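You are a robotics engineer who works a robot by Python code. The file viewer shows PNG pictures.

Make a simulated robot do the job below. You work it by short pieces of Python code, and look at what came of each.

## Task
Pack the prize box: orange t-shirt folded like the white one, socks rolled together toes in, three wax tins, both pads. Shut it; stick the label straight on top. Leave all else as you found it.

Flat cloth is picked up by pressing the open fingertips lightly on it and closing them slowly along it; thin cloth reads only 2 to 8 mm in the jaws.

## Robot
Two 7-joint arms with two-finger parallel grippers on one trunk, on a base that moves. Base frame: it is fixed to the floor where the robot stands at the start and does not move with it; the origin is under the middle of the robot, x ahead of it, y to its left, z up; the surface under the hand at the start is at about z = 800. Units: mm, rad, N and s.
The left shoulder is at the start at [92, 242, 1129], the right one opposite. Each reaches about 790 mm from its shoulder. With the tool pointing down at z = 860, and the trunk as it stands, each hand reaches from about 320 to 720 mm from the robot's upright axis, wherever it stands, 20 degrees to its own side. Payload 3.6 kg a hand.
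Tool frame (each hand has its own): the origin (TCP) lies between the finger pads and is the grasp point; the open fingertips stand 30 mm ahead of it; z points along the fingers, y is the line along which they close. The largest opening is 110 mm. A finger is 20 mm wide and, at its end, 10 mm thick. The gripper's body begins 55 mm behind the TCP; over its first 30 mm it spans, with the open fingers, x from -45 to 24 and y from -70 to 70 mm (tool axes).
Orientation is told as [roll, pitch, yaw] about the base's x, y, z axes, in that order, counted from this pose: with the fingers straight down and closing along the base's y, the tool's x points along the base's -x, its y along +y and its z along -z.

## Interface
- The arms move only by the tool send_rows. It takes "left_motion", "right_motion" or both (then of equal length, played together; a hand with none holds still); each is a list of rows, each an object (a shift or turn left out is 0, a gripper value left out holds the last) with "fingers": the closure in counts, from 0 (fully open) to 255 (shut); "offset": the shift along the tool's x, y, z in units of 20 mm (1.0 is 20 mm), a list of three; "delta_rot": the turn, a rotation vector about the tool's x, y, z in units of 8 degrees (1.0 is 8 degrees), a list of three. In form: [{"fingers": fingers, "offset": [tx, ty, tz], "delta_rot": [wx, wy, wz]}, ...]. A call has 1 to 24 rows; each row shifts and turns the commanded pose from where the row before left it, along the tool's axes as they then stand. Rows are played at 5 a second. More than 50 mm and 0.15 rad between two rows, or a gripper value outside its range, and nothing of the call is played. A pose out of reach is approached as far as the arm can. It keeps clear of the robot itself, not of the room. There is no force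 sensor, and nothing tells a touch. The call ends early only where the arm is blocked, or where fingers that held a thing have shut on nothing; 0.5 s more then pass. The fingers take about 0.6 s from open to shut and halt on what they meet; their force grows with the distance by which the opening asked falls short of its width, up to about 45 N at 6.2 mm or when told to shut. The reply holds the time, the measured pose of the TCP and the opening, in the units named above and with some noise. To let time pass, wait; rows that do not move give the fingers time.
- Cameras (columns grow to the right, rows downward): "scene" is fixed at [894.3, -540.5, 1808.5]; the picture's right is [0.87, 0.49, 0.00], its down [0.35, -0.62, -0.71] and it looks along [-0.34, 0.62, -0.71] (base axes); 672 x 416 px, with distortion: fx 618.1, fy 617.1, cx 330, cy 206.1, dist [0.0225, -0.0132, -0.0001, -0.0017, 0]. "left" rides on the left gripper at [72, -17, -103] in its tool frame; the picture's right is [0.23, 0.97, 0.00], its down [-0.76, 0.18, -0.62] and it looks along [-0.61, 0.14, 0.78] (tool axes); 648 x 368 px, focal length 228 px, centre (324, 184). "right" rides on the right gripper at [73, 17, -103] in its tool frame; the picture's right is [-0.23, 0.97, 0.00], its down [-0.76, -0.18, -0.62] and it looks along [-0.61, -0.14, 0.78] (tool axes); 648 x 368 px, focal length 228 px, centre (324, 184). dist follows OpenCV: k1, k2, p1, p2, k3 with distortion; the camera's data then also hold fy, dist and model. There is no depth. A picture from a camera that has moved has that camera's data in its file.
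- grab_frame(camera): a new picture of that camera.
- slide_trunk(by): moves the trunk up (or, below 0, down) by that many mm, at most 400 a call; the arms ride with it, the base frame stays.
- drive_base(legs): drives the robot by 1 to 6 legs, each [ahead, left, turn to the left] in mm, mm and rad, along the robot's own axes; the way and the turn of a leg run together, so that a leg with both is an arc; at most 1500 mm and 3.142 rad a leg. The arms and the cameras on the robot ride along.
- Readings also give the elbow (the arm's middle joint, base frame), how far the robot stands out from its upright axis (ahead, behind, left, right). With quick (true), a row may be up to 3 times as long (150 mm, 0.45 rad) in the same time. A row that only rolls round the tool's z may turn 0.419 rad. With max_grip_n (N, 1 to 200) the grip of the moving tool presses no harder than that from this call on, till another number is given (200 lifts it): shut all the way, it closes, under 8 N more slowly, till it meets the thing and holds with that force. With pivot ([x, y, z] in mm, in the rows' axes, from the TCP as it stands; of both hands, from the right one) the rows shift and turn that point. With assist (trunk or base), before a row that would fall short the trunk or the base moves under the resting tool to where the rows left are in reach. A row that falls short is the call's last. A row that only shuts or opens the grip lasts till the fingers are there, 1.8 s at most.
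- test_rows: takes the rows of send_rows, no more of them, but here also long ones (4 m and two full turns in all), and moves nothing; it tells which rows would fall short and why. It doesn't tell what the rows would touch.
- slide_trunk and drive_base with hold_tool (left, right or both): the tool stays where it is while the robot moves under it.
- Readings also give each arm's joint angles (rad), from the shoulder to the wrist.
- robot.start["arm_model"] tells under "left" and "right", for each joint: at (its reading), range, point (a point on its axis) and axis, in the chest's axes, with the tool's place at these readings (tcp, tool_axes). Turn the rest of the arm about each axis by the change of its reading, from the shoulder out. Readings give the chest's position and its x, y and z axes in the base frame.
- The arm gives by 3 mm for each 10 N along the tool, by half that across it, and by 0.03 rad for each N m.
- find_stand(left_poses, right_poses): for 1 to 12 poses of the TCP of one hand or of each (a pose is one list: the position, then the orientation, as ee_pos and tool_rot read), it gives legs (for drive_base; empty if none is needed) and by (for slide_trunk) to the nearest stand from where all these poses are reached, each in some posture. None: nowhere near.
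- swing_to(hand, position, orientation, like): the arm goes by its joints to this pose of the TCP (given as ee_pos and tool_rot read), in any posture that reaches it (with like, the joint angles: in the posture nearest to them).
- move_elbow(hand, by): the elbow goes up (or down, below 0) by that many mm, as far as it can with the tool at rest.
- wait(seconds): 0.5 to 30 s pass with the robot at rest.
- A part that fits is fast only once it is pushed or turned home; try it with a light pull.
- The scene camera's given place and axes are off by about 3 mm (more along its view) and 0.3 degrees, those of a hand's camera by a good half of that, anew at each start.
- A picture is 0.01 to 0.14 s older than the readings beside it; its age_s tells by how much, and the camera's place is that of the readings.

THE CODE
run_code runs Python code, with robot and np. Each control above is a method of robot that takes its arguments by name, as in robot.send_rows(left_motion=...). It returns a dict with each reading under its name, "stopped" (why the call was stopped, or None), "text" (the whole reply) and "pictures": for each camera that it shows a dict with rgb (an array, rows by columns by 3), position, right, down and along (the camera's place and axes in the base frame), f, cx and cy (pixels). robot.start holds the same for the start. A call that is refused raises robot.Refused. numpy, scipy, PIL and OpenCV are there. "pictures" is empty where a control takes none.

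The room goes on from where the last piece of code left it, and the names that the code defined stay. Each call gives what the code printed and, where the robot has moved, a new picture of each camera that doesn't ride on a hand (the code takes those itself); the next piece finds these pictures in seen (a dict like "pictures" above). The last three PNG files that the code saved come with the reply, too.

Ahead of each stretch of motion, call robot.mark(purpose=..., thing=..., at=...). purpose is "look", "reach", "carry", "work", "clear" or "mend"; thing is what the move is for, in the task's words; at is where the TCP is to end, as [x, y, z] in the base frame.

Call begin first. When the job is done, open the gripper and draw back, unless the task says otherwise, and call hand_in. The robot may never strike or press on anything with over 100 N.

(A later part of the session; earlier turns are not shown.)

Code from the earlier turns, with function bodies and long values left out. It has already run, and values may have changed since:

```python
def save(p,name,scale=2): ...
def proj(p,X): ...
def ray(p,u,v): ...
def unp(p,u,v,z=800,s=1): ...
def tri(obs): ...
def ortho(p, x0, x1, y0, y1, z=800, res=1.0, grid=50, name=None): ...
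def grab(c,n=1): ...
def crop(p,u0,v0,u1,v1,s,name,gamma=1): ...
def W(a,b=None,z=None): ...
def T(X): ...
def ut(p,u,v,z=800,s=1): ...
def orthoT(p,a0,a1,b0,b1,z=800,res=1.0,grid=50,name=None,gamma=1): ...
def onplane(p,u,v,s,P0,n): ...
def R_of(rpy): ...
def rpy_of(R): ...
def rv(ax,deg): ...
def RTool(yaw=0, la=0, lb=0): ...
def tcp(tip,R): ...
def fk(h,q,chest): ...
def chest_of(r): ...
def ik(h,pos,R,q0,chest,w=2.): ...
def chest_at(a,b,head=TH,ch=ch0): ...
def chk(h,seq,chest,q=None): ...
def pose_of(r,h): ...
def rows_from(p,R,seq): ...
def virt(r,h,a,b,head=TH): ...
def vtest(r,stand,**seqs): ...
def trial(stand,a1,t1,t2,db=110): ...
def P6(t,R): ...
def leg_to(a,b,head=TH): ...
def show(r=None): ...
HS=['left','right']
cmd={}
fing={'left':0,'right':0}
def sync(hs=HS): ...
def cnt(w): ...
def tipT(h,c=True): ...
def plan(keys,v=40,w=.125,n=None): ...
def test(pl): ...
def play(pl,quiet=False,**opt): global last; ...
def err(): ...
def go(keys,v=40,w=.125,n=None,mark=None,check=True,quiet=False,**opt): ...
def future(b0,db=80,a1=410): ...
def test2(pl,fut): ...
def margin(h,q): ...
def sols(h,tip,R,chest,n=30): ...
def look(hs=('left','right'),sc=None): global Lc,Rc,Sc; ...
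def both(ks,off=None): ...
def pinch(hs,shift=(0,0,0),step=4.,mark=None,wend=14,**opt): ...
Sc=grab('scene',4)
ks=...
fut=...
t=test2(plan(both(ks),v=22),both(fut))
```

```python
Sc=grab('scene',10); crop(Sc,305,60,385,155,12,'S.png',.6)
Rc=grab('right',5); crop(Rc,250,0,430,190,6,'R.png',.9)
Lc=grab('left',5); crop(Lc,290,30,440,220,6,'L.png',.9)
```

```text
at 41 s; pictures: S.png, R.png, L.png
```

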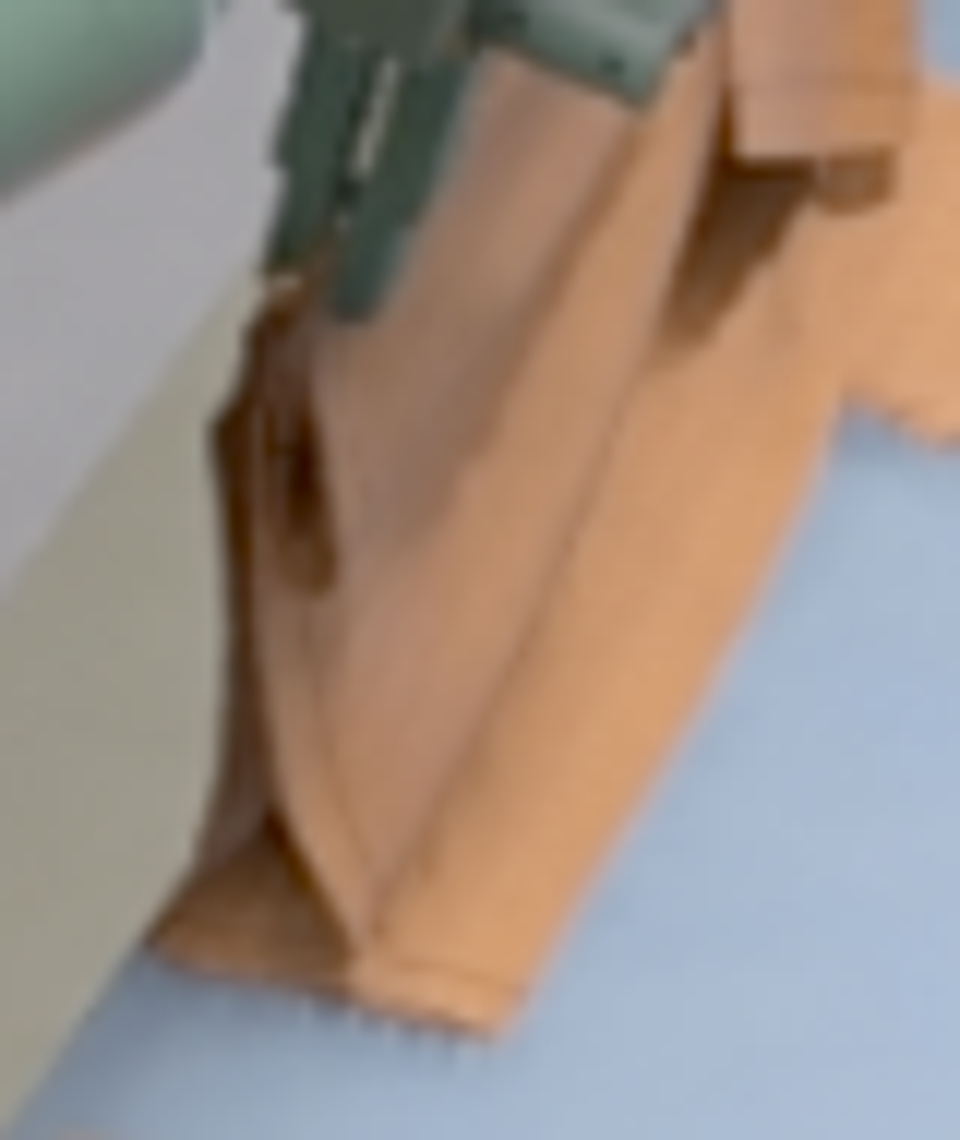

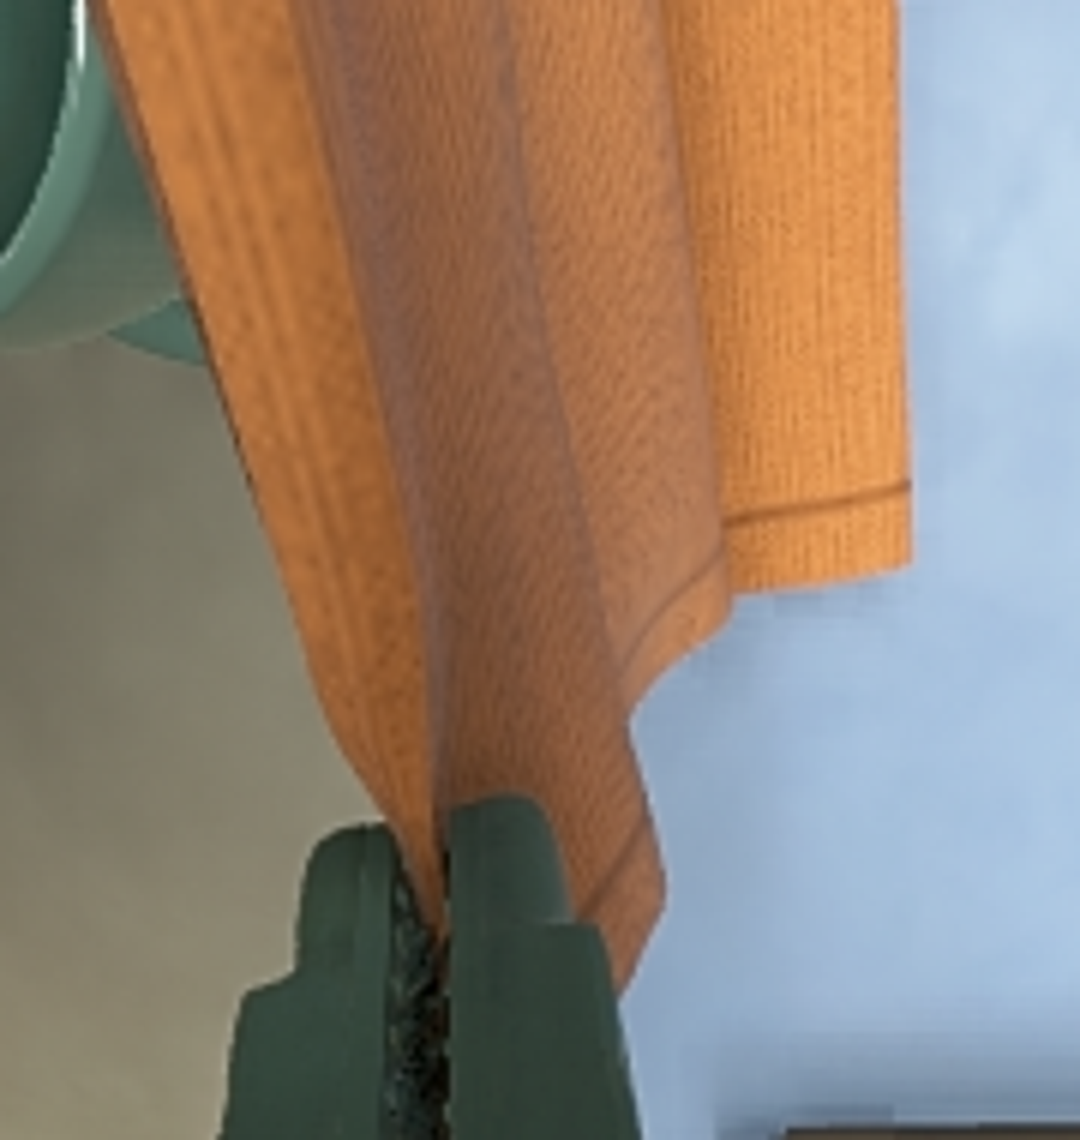

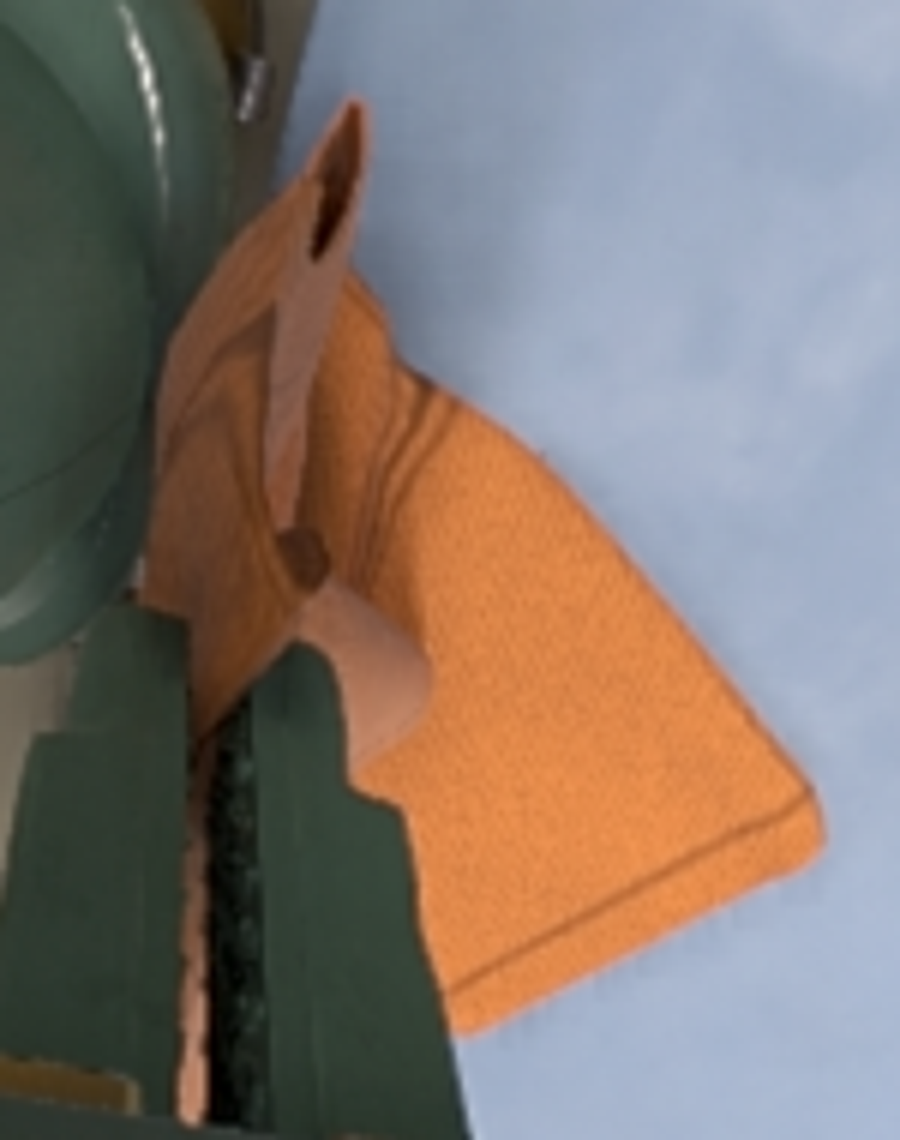

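```python
ks=[([352,895,938],RTool(-90,14)),([388,895,897],RTool(-90,16)),([425,895,853],RTool(-90,19)),([462,895,825],RTool(-90,22)),([500,895,813],RTool(-90,25))]
go(both(ks),v=17,mark=('work','orange t-shirt'))
look(); crop(grab('scene',4),300,20,480,175,6,'S.png',.8)
```

```text
rows 15
stopped: None t 44.2
left tipT [500.3 895.1 812.7] zT [-0.424, -0.002, -0.906] yT [0.91, -0.0, -0.42] w 4.8 q [1.6, 0.54, -1.66, 1.3, 2.47, -2.05, -0.11] elb [ 373.7 1074.  1077. ]
right tipT [509.  531.3 816.2] zT [-0.424, -0.004, -0.906] yT [0.91, -0.0, -0.42] w 4.1 q [1.66, 0.42, -1.75, 1.2, -1.95, 2.0, -1.47] elb [ 384.3  354.3 1089.1]
base [  0.8 699.2] -0.6 chest [  74.4  698.  1132.8] [-246.0, 517.0]
 err left [ 0.3  0.1 -0.3] [-0.002, 0.002, 0.0]
 err right [-0.   0.3  0.7] [-0.004, 0.002, 0.0]
at 46 s; pictures: scene, L.png, R.png, S.png
```

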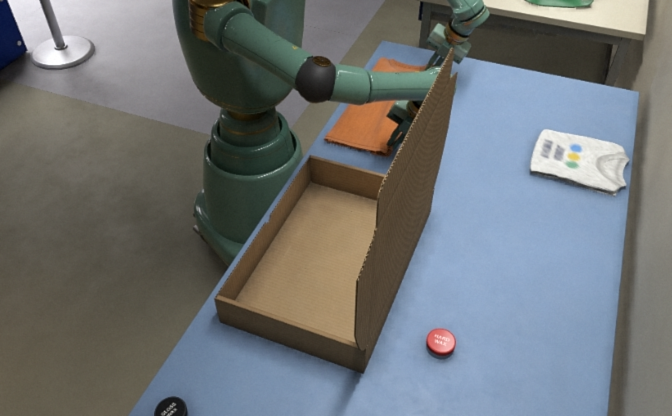

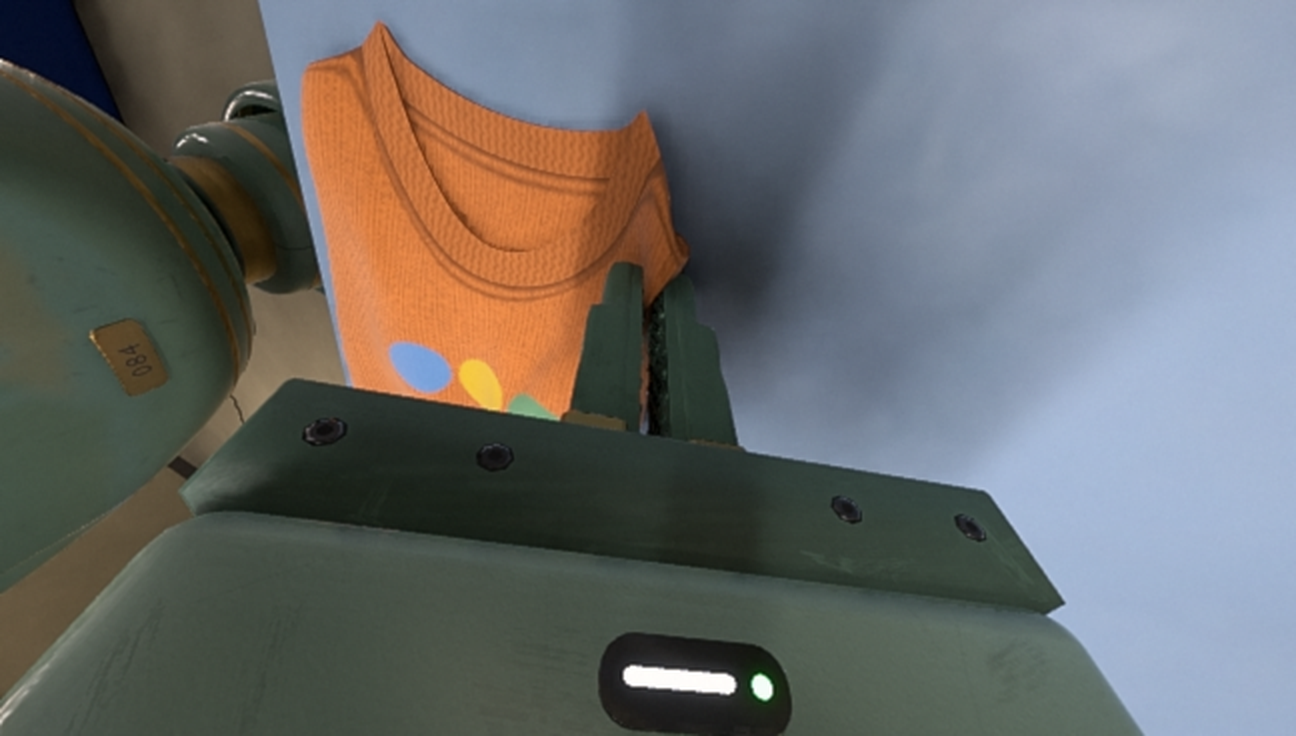

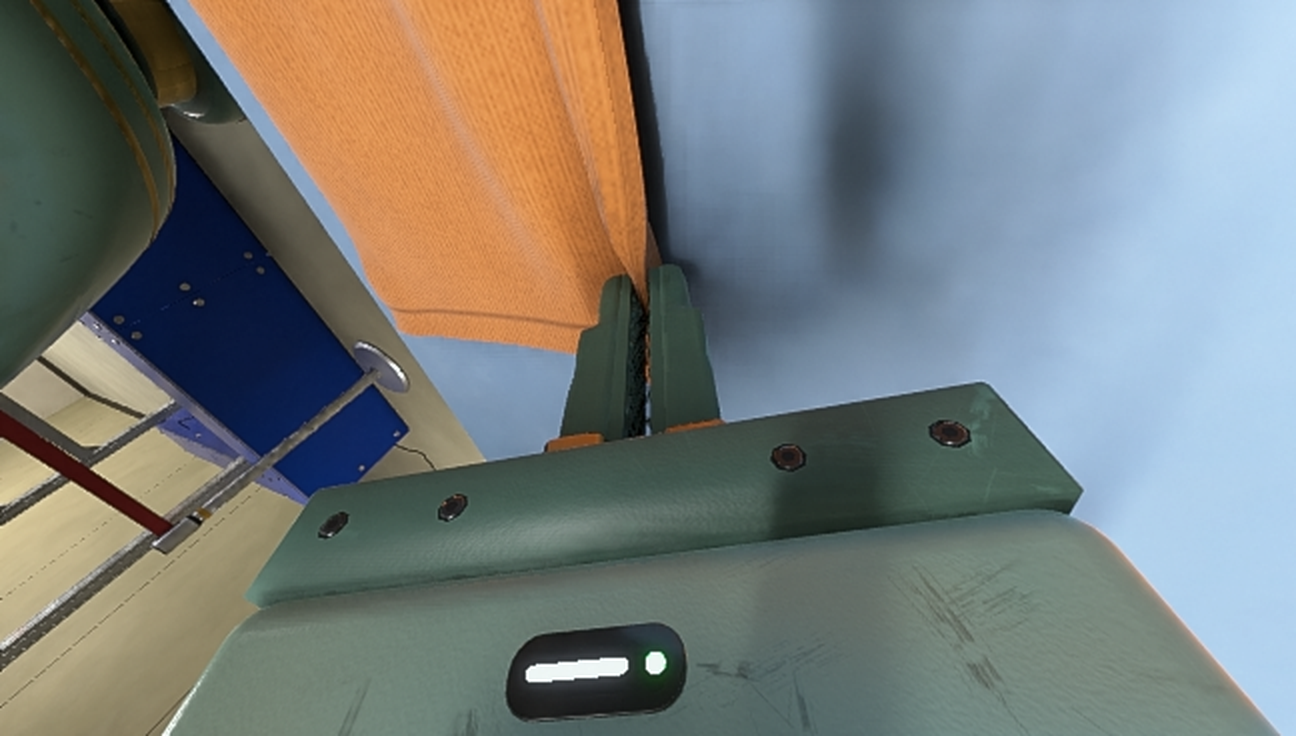

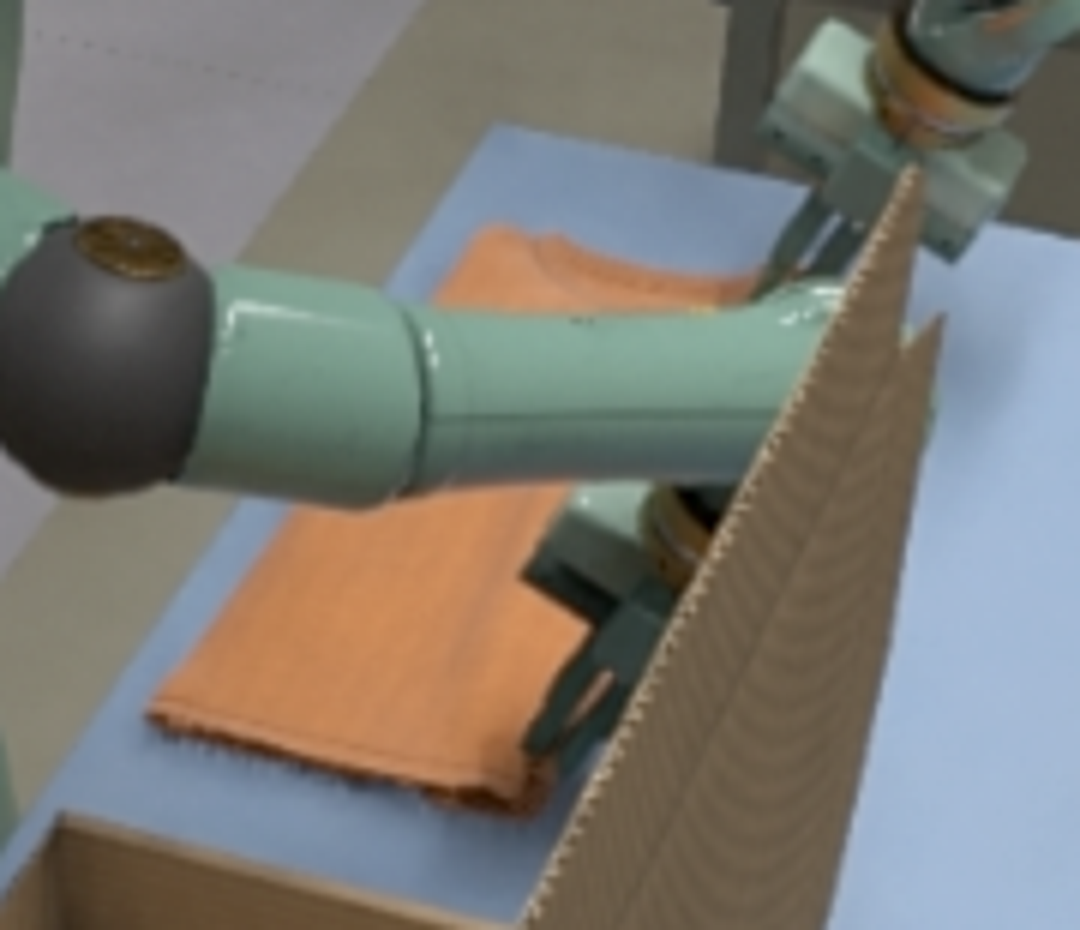

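```python
RN=RTool(0,-15); RF=RTool(0,8)
keys={'left':[([504,895,818],None,28),([515,890,855],RTool(-86,20),40),([505,810,900],RTool(-45,14),50),([490,735,885],RF,50)],
      'right':[([513,531,820],None,28),([520,536,858],RTool(-86,18),40),([445,620,900],RTool(-45,0),50),([372,712,885],RN,50)]}
pl=plan(keys,v=[6,20,35,35])
fut={'left':[([490,722,800],RF),([540,722,1090],RF),([540,800,1010],RF),([540,680,880],RF),([540,590,820],RTool(0,8,-25))],
     'right':[([371,722,800],RN),([421,722,1090],RN),([421,800,1010],RN),([421,680,880],RN),([421,590,820],RTool(0,-15,-25))]}
print(len(pl['left']),test2(pl,fut))
```

```text
18 left hand would fall short: row 23 (row 23: joint 2 at its end (1 is at the shoulder); short by 57.0 mm and 0.192 rad; no clear posture reaches the last pose from here; it does with the base 71.0 mm ahead and -71.0 to the left; it does with the tool turned by [-0.314, -0.401, -0.105] rad about the base axes; with assist the robot looks for a place from which the rows are in reach)
at 49 s; pictures: scene
```

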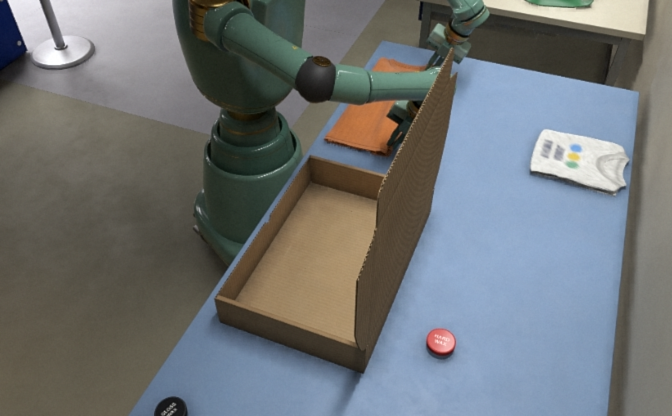

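```python
go(keys,v=[6,20,35,35],mark=('reach','orange t-shirt'))
look(); Sc=grab('scene',4); crop(Sc,300,20,480,175,6,'S.png',.8)
```

```text
rows 18
stopped: None t 56.2
left tipT [490.7 735.6 884.9] zT [-0.138, -0.0, -0.99] yT [-0.0, 1.0, 0.0] w 49.6 q [2.01, 0.23, -1.98, 1.54, 2.41, -1.53, 1.62] elb [ 399.3  983.1 1191. ]
right tipT [372.1 712.1 885.6] zT [0.261, 0.001, -0.965] yT [0.0, 1.0, 0.0] w 50.3 q [1.9, 0.12, -1.78, 2.14, -2.35, 1.75, -1.65] elb [ 402.3  443.9 1163. ]
base [  0.8 699.2] -0.6 chest [  74.1  698.2 1132.6] [-246.0, 517.0]
 err left [ 0.7  0.6 -0.1] [0.0, -0.002, 0.001]
 err right [0.1 0.1 0.6] [0.002, -0.002, -0.003]
at 56 s; pictures: scene, L.png, R.png, S.png
```

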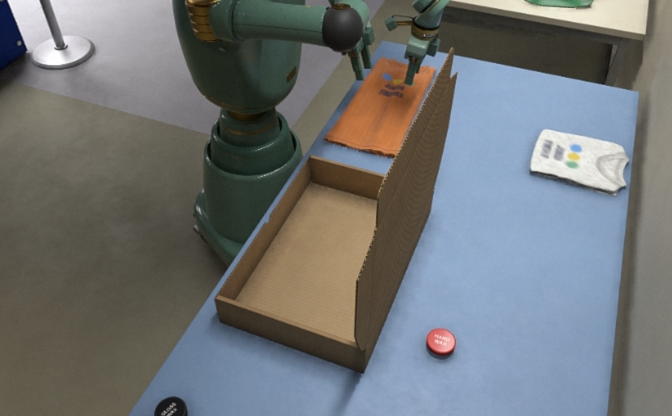

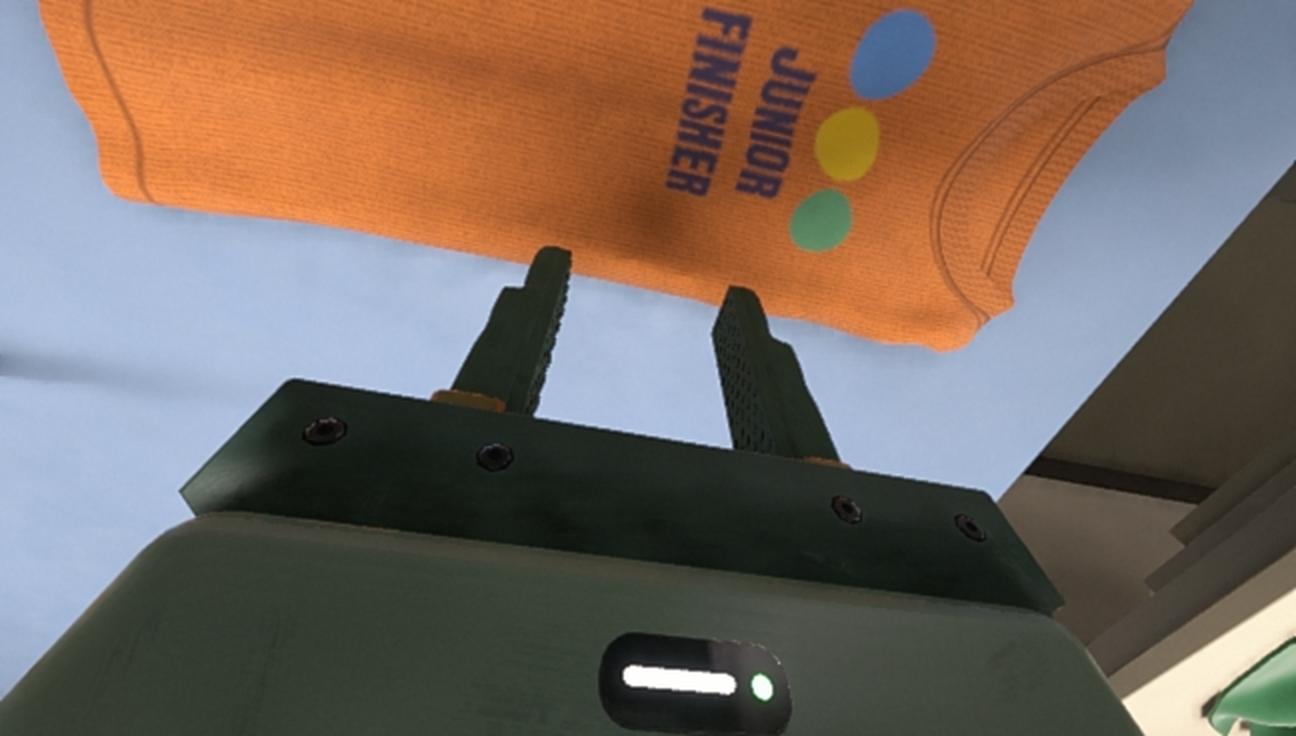

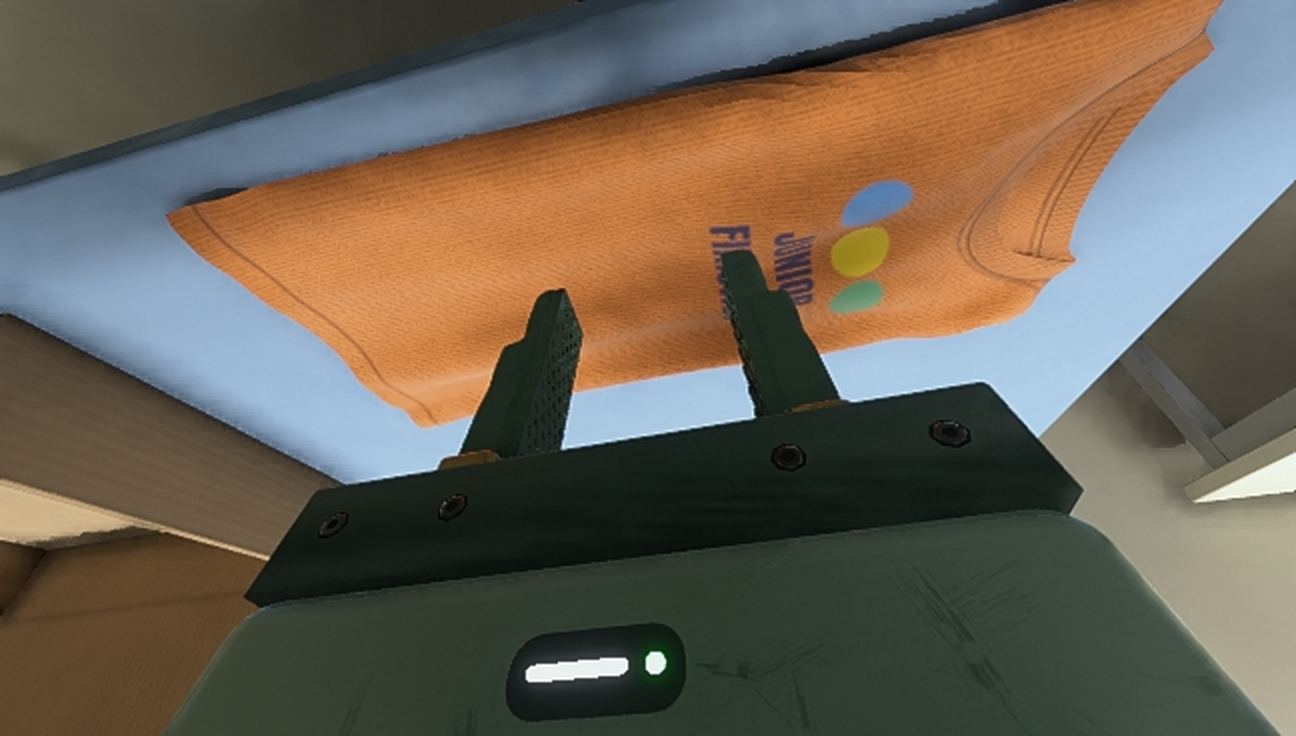

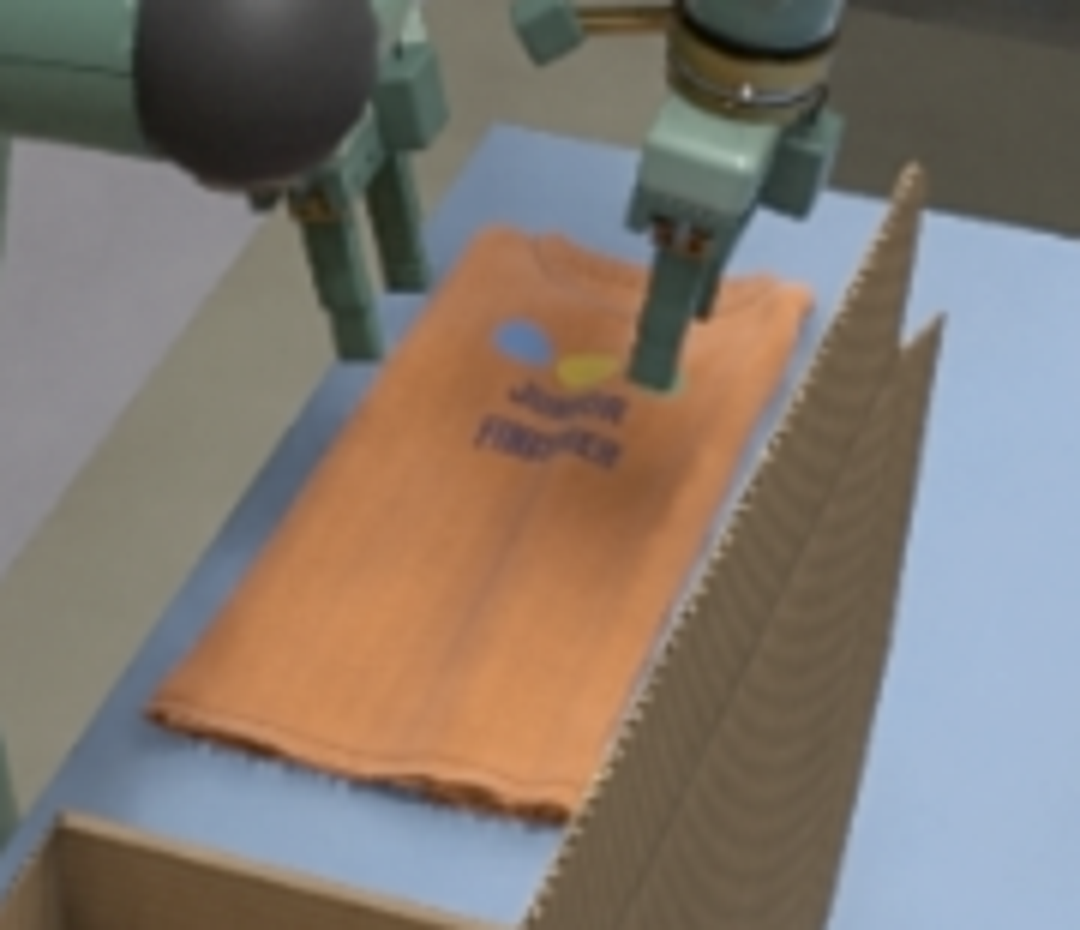

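```python
orthoT(Lc,300,560,460,980,z=812,res=.45,name='a.png'); orthoT(Rc,300,560,460,980,z=812,res=.45,name='b.png'); orthoT(Sc,300,560,460,980,z=812,res=.45,name='c.png')
for n,l,r,s in [('blue',(892,53),(877,203),(522,341)),('yellow',(847,143),(860,251),(585,371)),('green',(820,219),(856,296),None)]:
    ob=[(Lc,*l,2),(Rc,*r,2)]
    print(n,T(tri(ob)[0]), T(tri([ob[0],(Sc,300+s[0]/6,20+s[1]/6,1)])[0]) if s else '')
```

```text
blue [403.2 809.4 827.1] [401.6 812.3 818.7]
yellow [434.2 808.6 821.4] [433.7 812.9 809.7]
green [464.8 810.  822.7]
at 56 s; pictures: a.png, b.png, c.png
```

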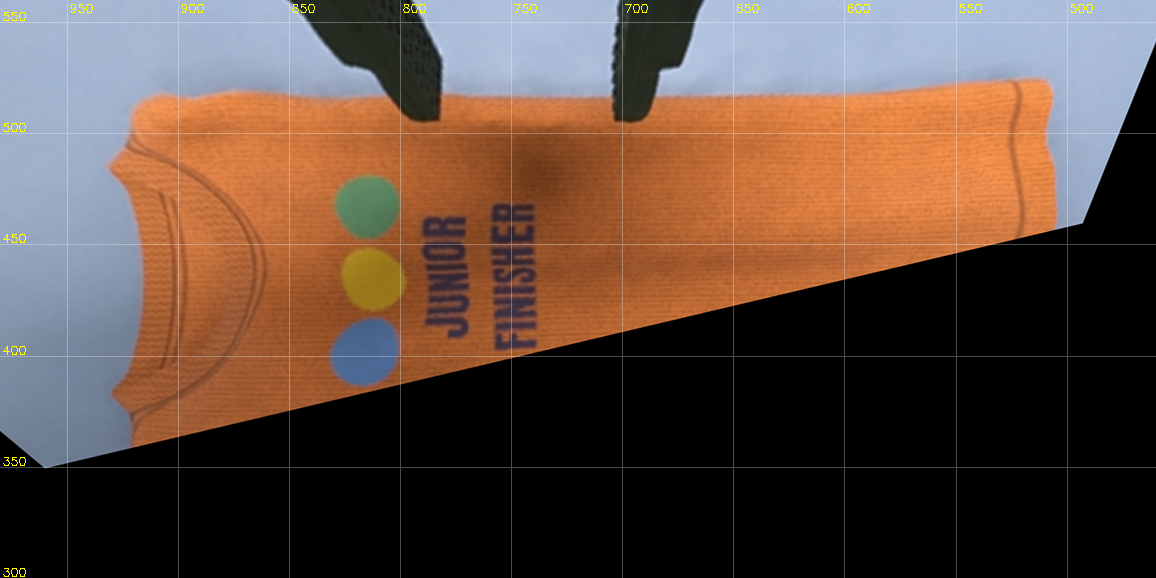

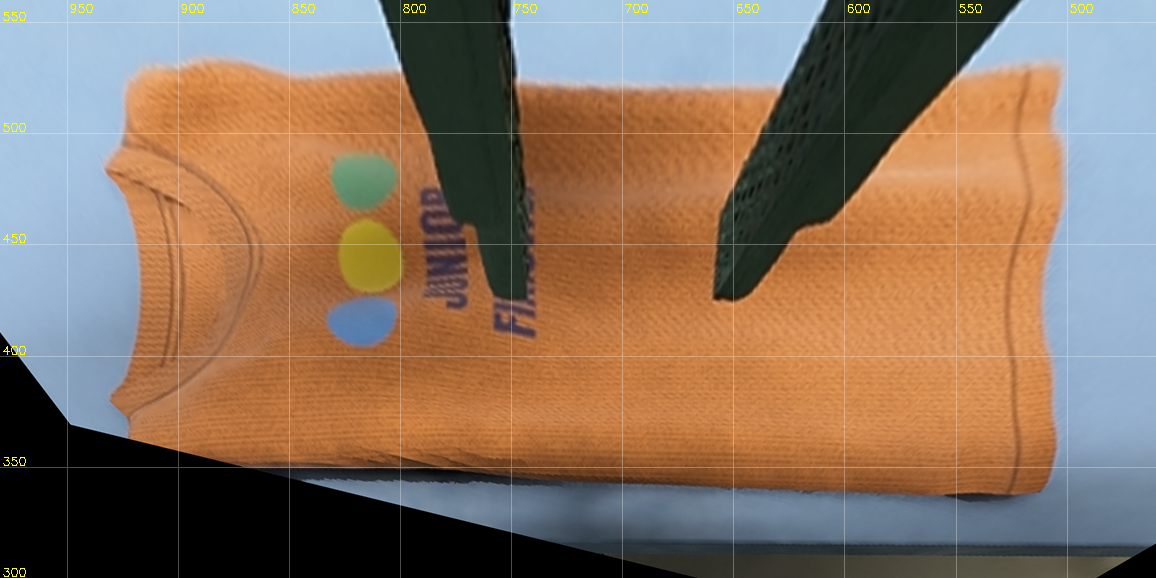

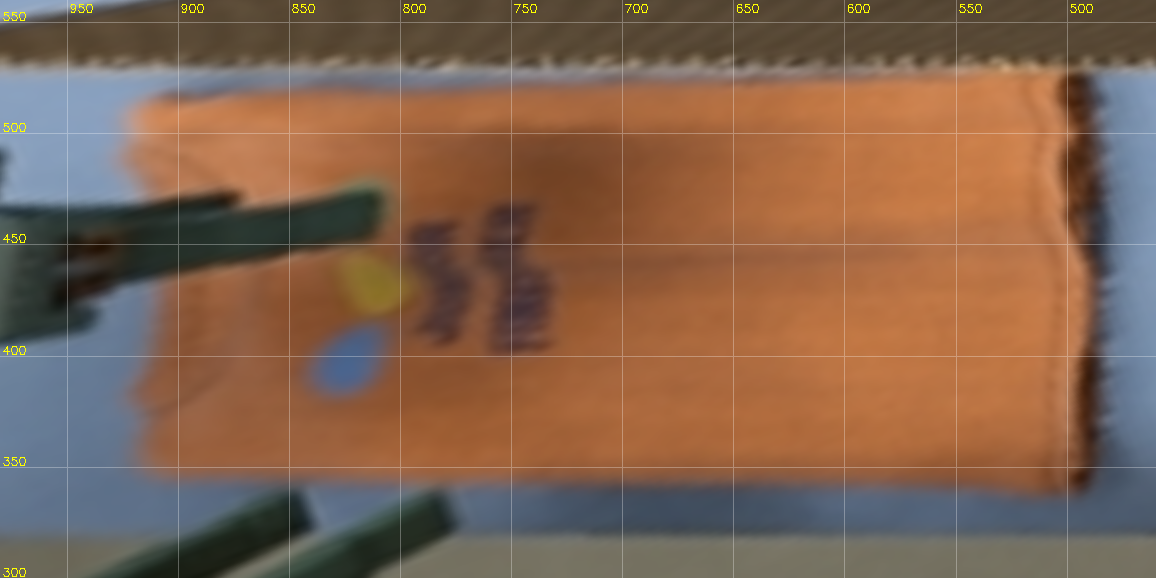

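```python
go({'left':[([491,718,830],None,58),([491,718,801.5],None,58)],'right':[([373,718,832],None,58),([373,718,805.5],None,58)]},v=[25,9],mark=('reach','orange t-shirt'))
```

```text
rows 8
stopped: None t 58.1
left tipT [491.4 718.2 802.7] zT [-0.141, 0.002, -0.99] yT [-0.0, 1.0, 0.0] w 57.5 q [1.83, 0.15, -2.02, 1.42, 2.26, -1.42, 1.58] elb [ 408.   957.9 1135.1]
right tipT [373.3 718.3 807.1] zT [0.261, -0.001, -0.965] yT [0.0, 1.0, 0.0] w 58.1 q [1.75, 0.07, -1.92, 2.05, -2.51, 1.66, -1.58] elb [ 403.8  457.8 1111.2]
base [  0.8 699.2] -0.6 chest [  73.7  697.9 1132.6] [-246.0, 517.0]
 err left [0.4 0.2 1.2] [0.002, 0.001, 0.0]
 err right [0.3 0.3 1.6] [-0.0, -0.002, -0.003]
at 58 s; pictures: scene
```

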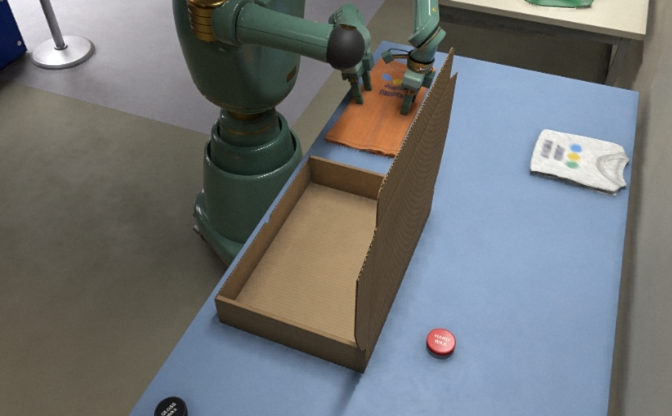

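```python
def pinch(hs,shift=(0,0,0),dz=0,step=4.,mark=None,wend=14,**opt):
    pl={}
    n=max(int(np.ceil((110*(1-fing[h]/255)-wend)/step)) for h in hs)
    for h in hs:
        t=tipT(h)+[0,0,dz]; R=cmd[h][1]; w0=110*(1-fing[h]/255)
        sh=np.array(shift[h] if isinstance(shift,dict) else shift,float)
        ws=list(np.linspace(w0,wend,n+1)[1:])+[4]
        pl[h]=[(tcp(t+sh*(w0-w)/(w0-4)+[0,0,.03*(i%2)],R),R,cnt(w) if w>4 else 255) for i,w in enumerate(ws)]
        pl[h].append(pl[h][-1])
    if mark: robot.mark(purpose=mark[0],thing=mark[1],at=[round(float(x),1) for x in next(iter(pl.values()))[-1][0]])
    return play(pl,**opt)
pinch(HS,dz=-1.2,wend=18,mark=('work','orange t-shirt'))
look(); Sc=grab('scene',4); crop(Sc,300,20,480,175,6,'S.png',.8)
```

```text
rows 12
stopped: None t 67.2
left tipT [491.5 718.3 802.6] zT [-0.136, 0.002, -0.991] yT [-0.0, 1.0, 0.0] w 8.5 q [1.83, 0.15, -2.02, 1.42, 2.25, -1.42, 1.59] elb [ 408.1  957.9 1136. ]
right tipT [373.4 718.5 806.7] zT [0.257, 0.0, -0.966] yT [-0.0, 1.0, 0.0] w 8.8 q [1.75, 0.08, -1.92, 2.05, -2.5, 1.66, -1.58] elb [ 403.8  457.8 1110.1]
base [  0.8 699.2] -0.6 chest [  73.5  697.9 1132.5] [-246.0, 517.0]
 err left [0.5 0.3 2.3] [0.002, -0.004, 0.001]
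 err right [0.4 0.5 2.4] [-0.0, 0.002, 0.002]
at 69 s; pictures: scene, L.png, R.png, S.png
```

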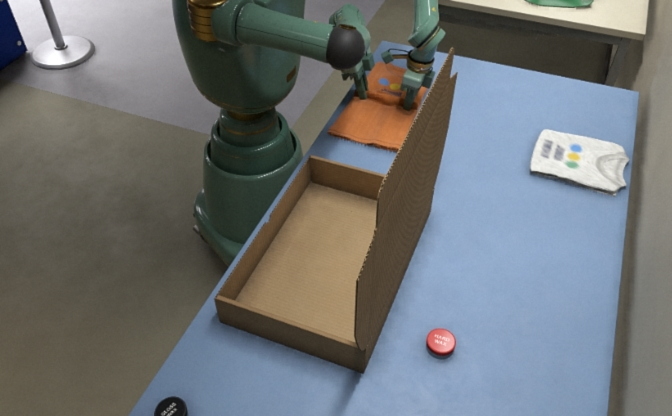

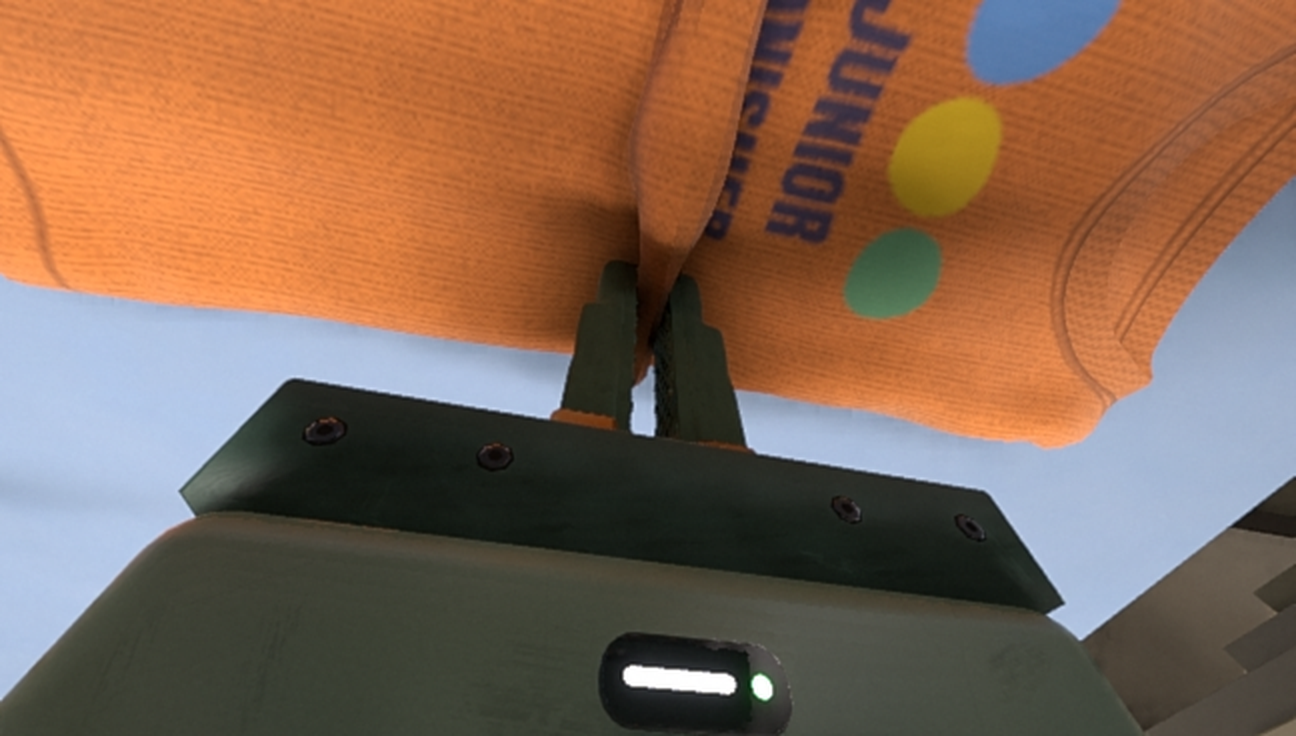

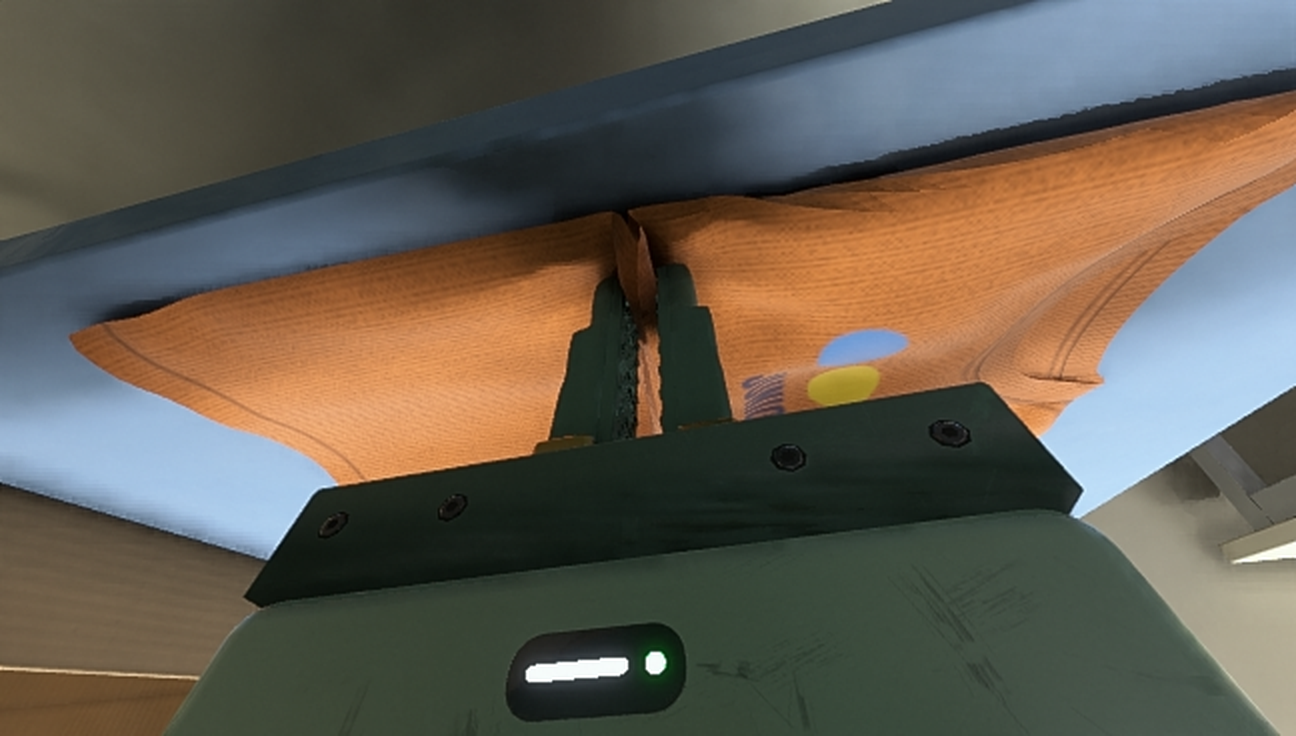

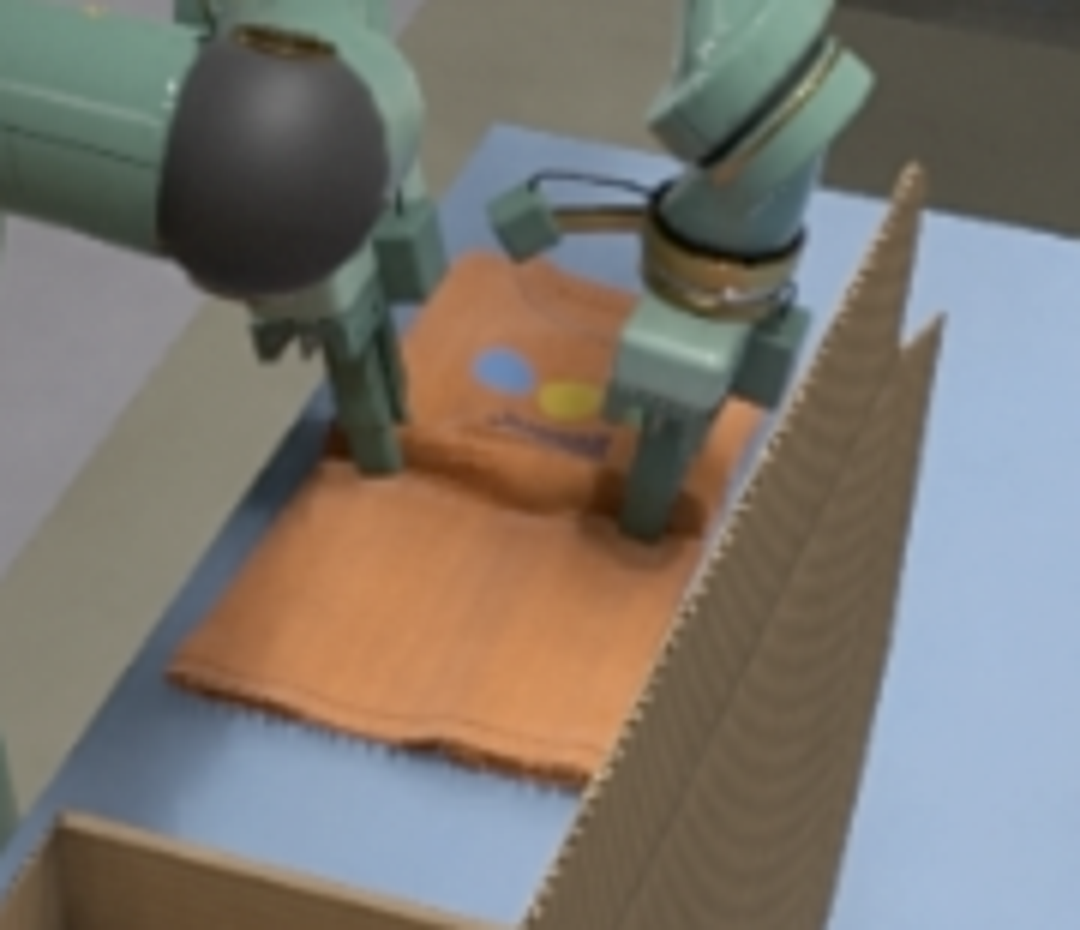

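```python
OFF={'left':np.array([0,0,0.]),'right':np.array([-118,0,3.5])}
def both2(ks):
    return {'left':[(np.array(k[0],float),RTool(0,k[2] if len(k)>2 else 8,k[1])) for k in ks],'right':[(np.array(k[0],float)+OFF['right'],RTool(0,-15,k[1])) for k in ks]}
for rel in [110,140,170]:
    b=699+rel
    lift=[([495,718+(b-718)*.15,880],0),([533,b,1095],0)]
    lay=[([533,b,1000],0),([533,b-80,915],-8),([533,b-150,850],-15,5),([533,b-225,825],-22,3)]
    print(rel,test2(plan(both2(lift),v=30),both2(lay))[:400])
```

```text
110 left hand would fall short: row 13, 17 (row 13: joint 5 at its end (1 is at the shoulder); short by 10.0 mm and 0.0 rad; no clear posture reaches the last pose from here; it does with the base 71.0 mm ahead and -71.0 to the left; it does with the tool turned by [-0.332, -0.384, -0.122] rad about the base axes; with assist the robot looks for a place from which the rows are in reach)
140 left hand would fall short: row 13, 17 (row 13: joint 5 at its end (1 is at the shoulder); short by 13.0 mm and 0.0 rad; the last pose is in reach with the trunk moved by -200.0 mm; with assist the robot looks for a place from which the rows are in reach)
170 left hand would fall short: row 13, 14 (row 13: joint 5 at its end (1 is at the shoulder); short by 3.0 mm and 0.0 rad; the last pose is in reach with the trunk moved by -150.0 mm; with assist the robot looks for a place from which the rows are in reach)
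at 72 s; pictures: scene
```

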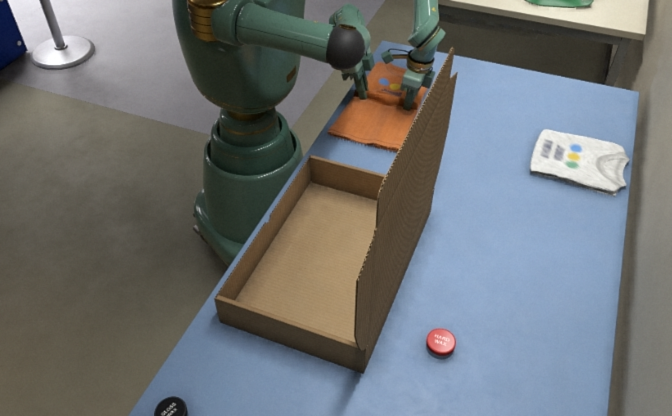

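```python
def both2(ks):
    return {'left':[(np.array(k[0],float),RTool(0,k[2],k[1])) for k in ks],'right':[(np.array(k[0],float)+OFF['right'],RTool(0,k[2]-23,k[1])) for k in ks]}
for rel,la in [(140,0),(160,0),(140,-4)]:
    b=699+rel
    lift=[([495,718+(b-718)*.15,880],0,6),([533,b,1090],0,la)]
    lay=[([533,b,1000],0,la),([533,b-80,915],-8,la),([533,b-150,850],-15,la),([533,b-225,825],-22,la)]
    print(rel,la,test2(plan(both2(lift),v=30),both2(lay))[:400])
```

```text
140 0 left hand would fall short: row 17 (row 17: joint 2 at its end (1 is at the shoulder); short by 19.0 mm and 0.035 rad; the last pose is in reach with the trunk moved by -150.0 mm; with assist the robot looks for a place from which the rows are in reach)
160 0 left hand would fall short: row 17 (row 17: joint 2 at its end (1 is at the shoulder); short by 4.0 mm and 0.0 rad; the last pose is in reach with the trunk moved by -150.0 mm; with assist the robot looks for a place from which the rows are in reach)
140 -4 left hand would fall short: row 17 (row 17: joint 2 at its end (1 is at the shoulder); short by 11.0 mm and 0.017 rad; the last pose is in reach with the trunk moved by -150.0 mm; with assist the robot looks for a place from which the rows are in reach)
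right hand would fall short: row 17 (row 17: joint 5 at its end (1 is at the shoulder); short by 30.0 mm and 0.052 rad; another posture of the arm
at 76 s; pictures: scene
```

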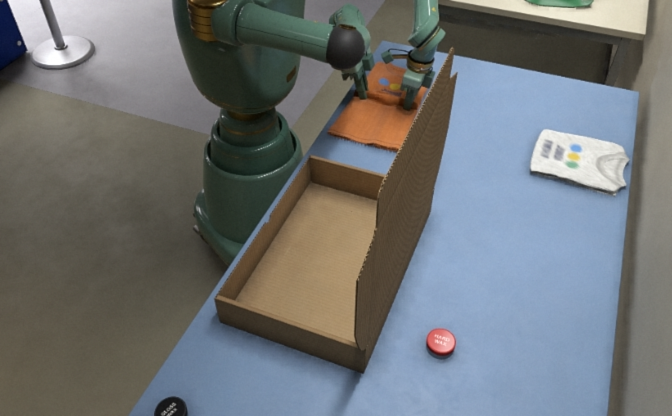

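```python
b=699+175
lift=[([495,718+(b-718)*.15,880],0,6),([533,b,1090],0,0)]
lay=[([533,b,1000],0,0),([533,b-80,915],-8,0),([533,b-150,850],-15,0),([533,b-225,825],-20,0)]
t=test2(plan(both2(lift),v=24),both2(lay)); print(t)
if 'every row' in t:
    go(both2(lift),v=24,mark=('carry','orange t-shirt'))
    look(); Sc=grab('scene',2); crop(Sc,280,0,480,155,6,'S.png',.8)
```

```text
every row is in reach
rows 16
stopped: None t 81.5
left tipT [ 533.3  874.6 1089.7] zT [-0.005, -0.0, -1.0] yT [-0.0, 1.0, -0.0] w 8.2 q [2.4, 0.55, -1.94, 1.5, 2.74, -1.96, 1.51] elb [ 328.8 1077.3 1287.1]
right tipT [ 414.9  874.4 1093.6] zT [0.392, 0.002, -0.92] yT [-0.0, 1.0, 0.0] w 8.8 q [2.33, -0.34, -1.52, 1.33, -2.06, 1.96, -2.11] elb [ 331.7  584.4 1284.1]
base [  0.8 699.2] -0.6 chest [  73.8  698.4 1133.9] [-246.0, 517.0]
 err left [ 0.3  0.6 -0.3] [-0.0, 0.005, 0.002]
 err right [-0.1  0.4  0.1] [0.002, -0.002, 0.001]
at 83 s; pictures: scene, L.png, R.png, S.png
```

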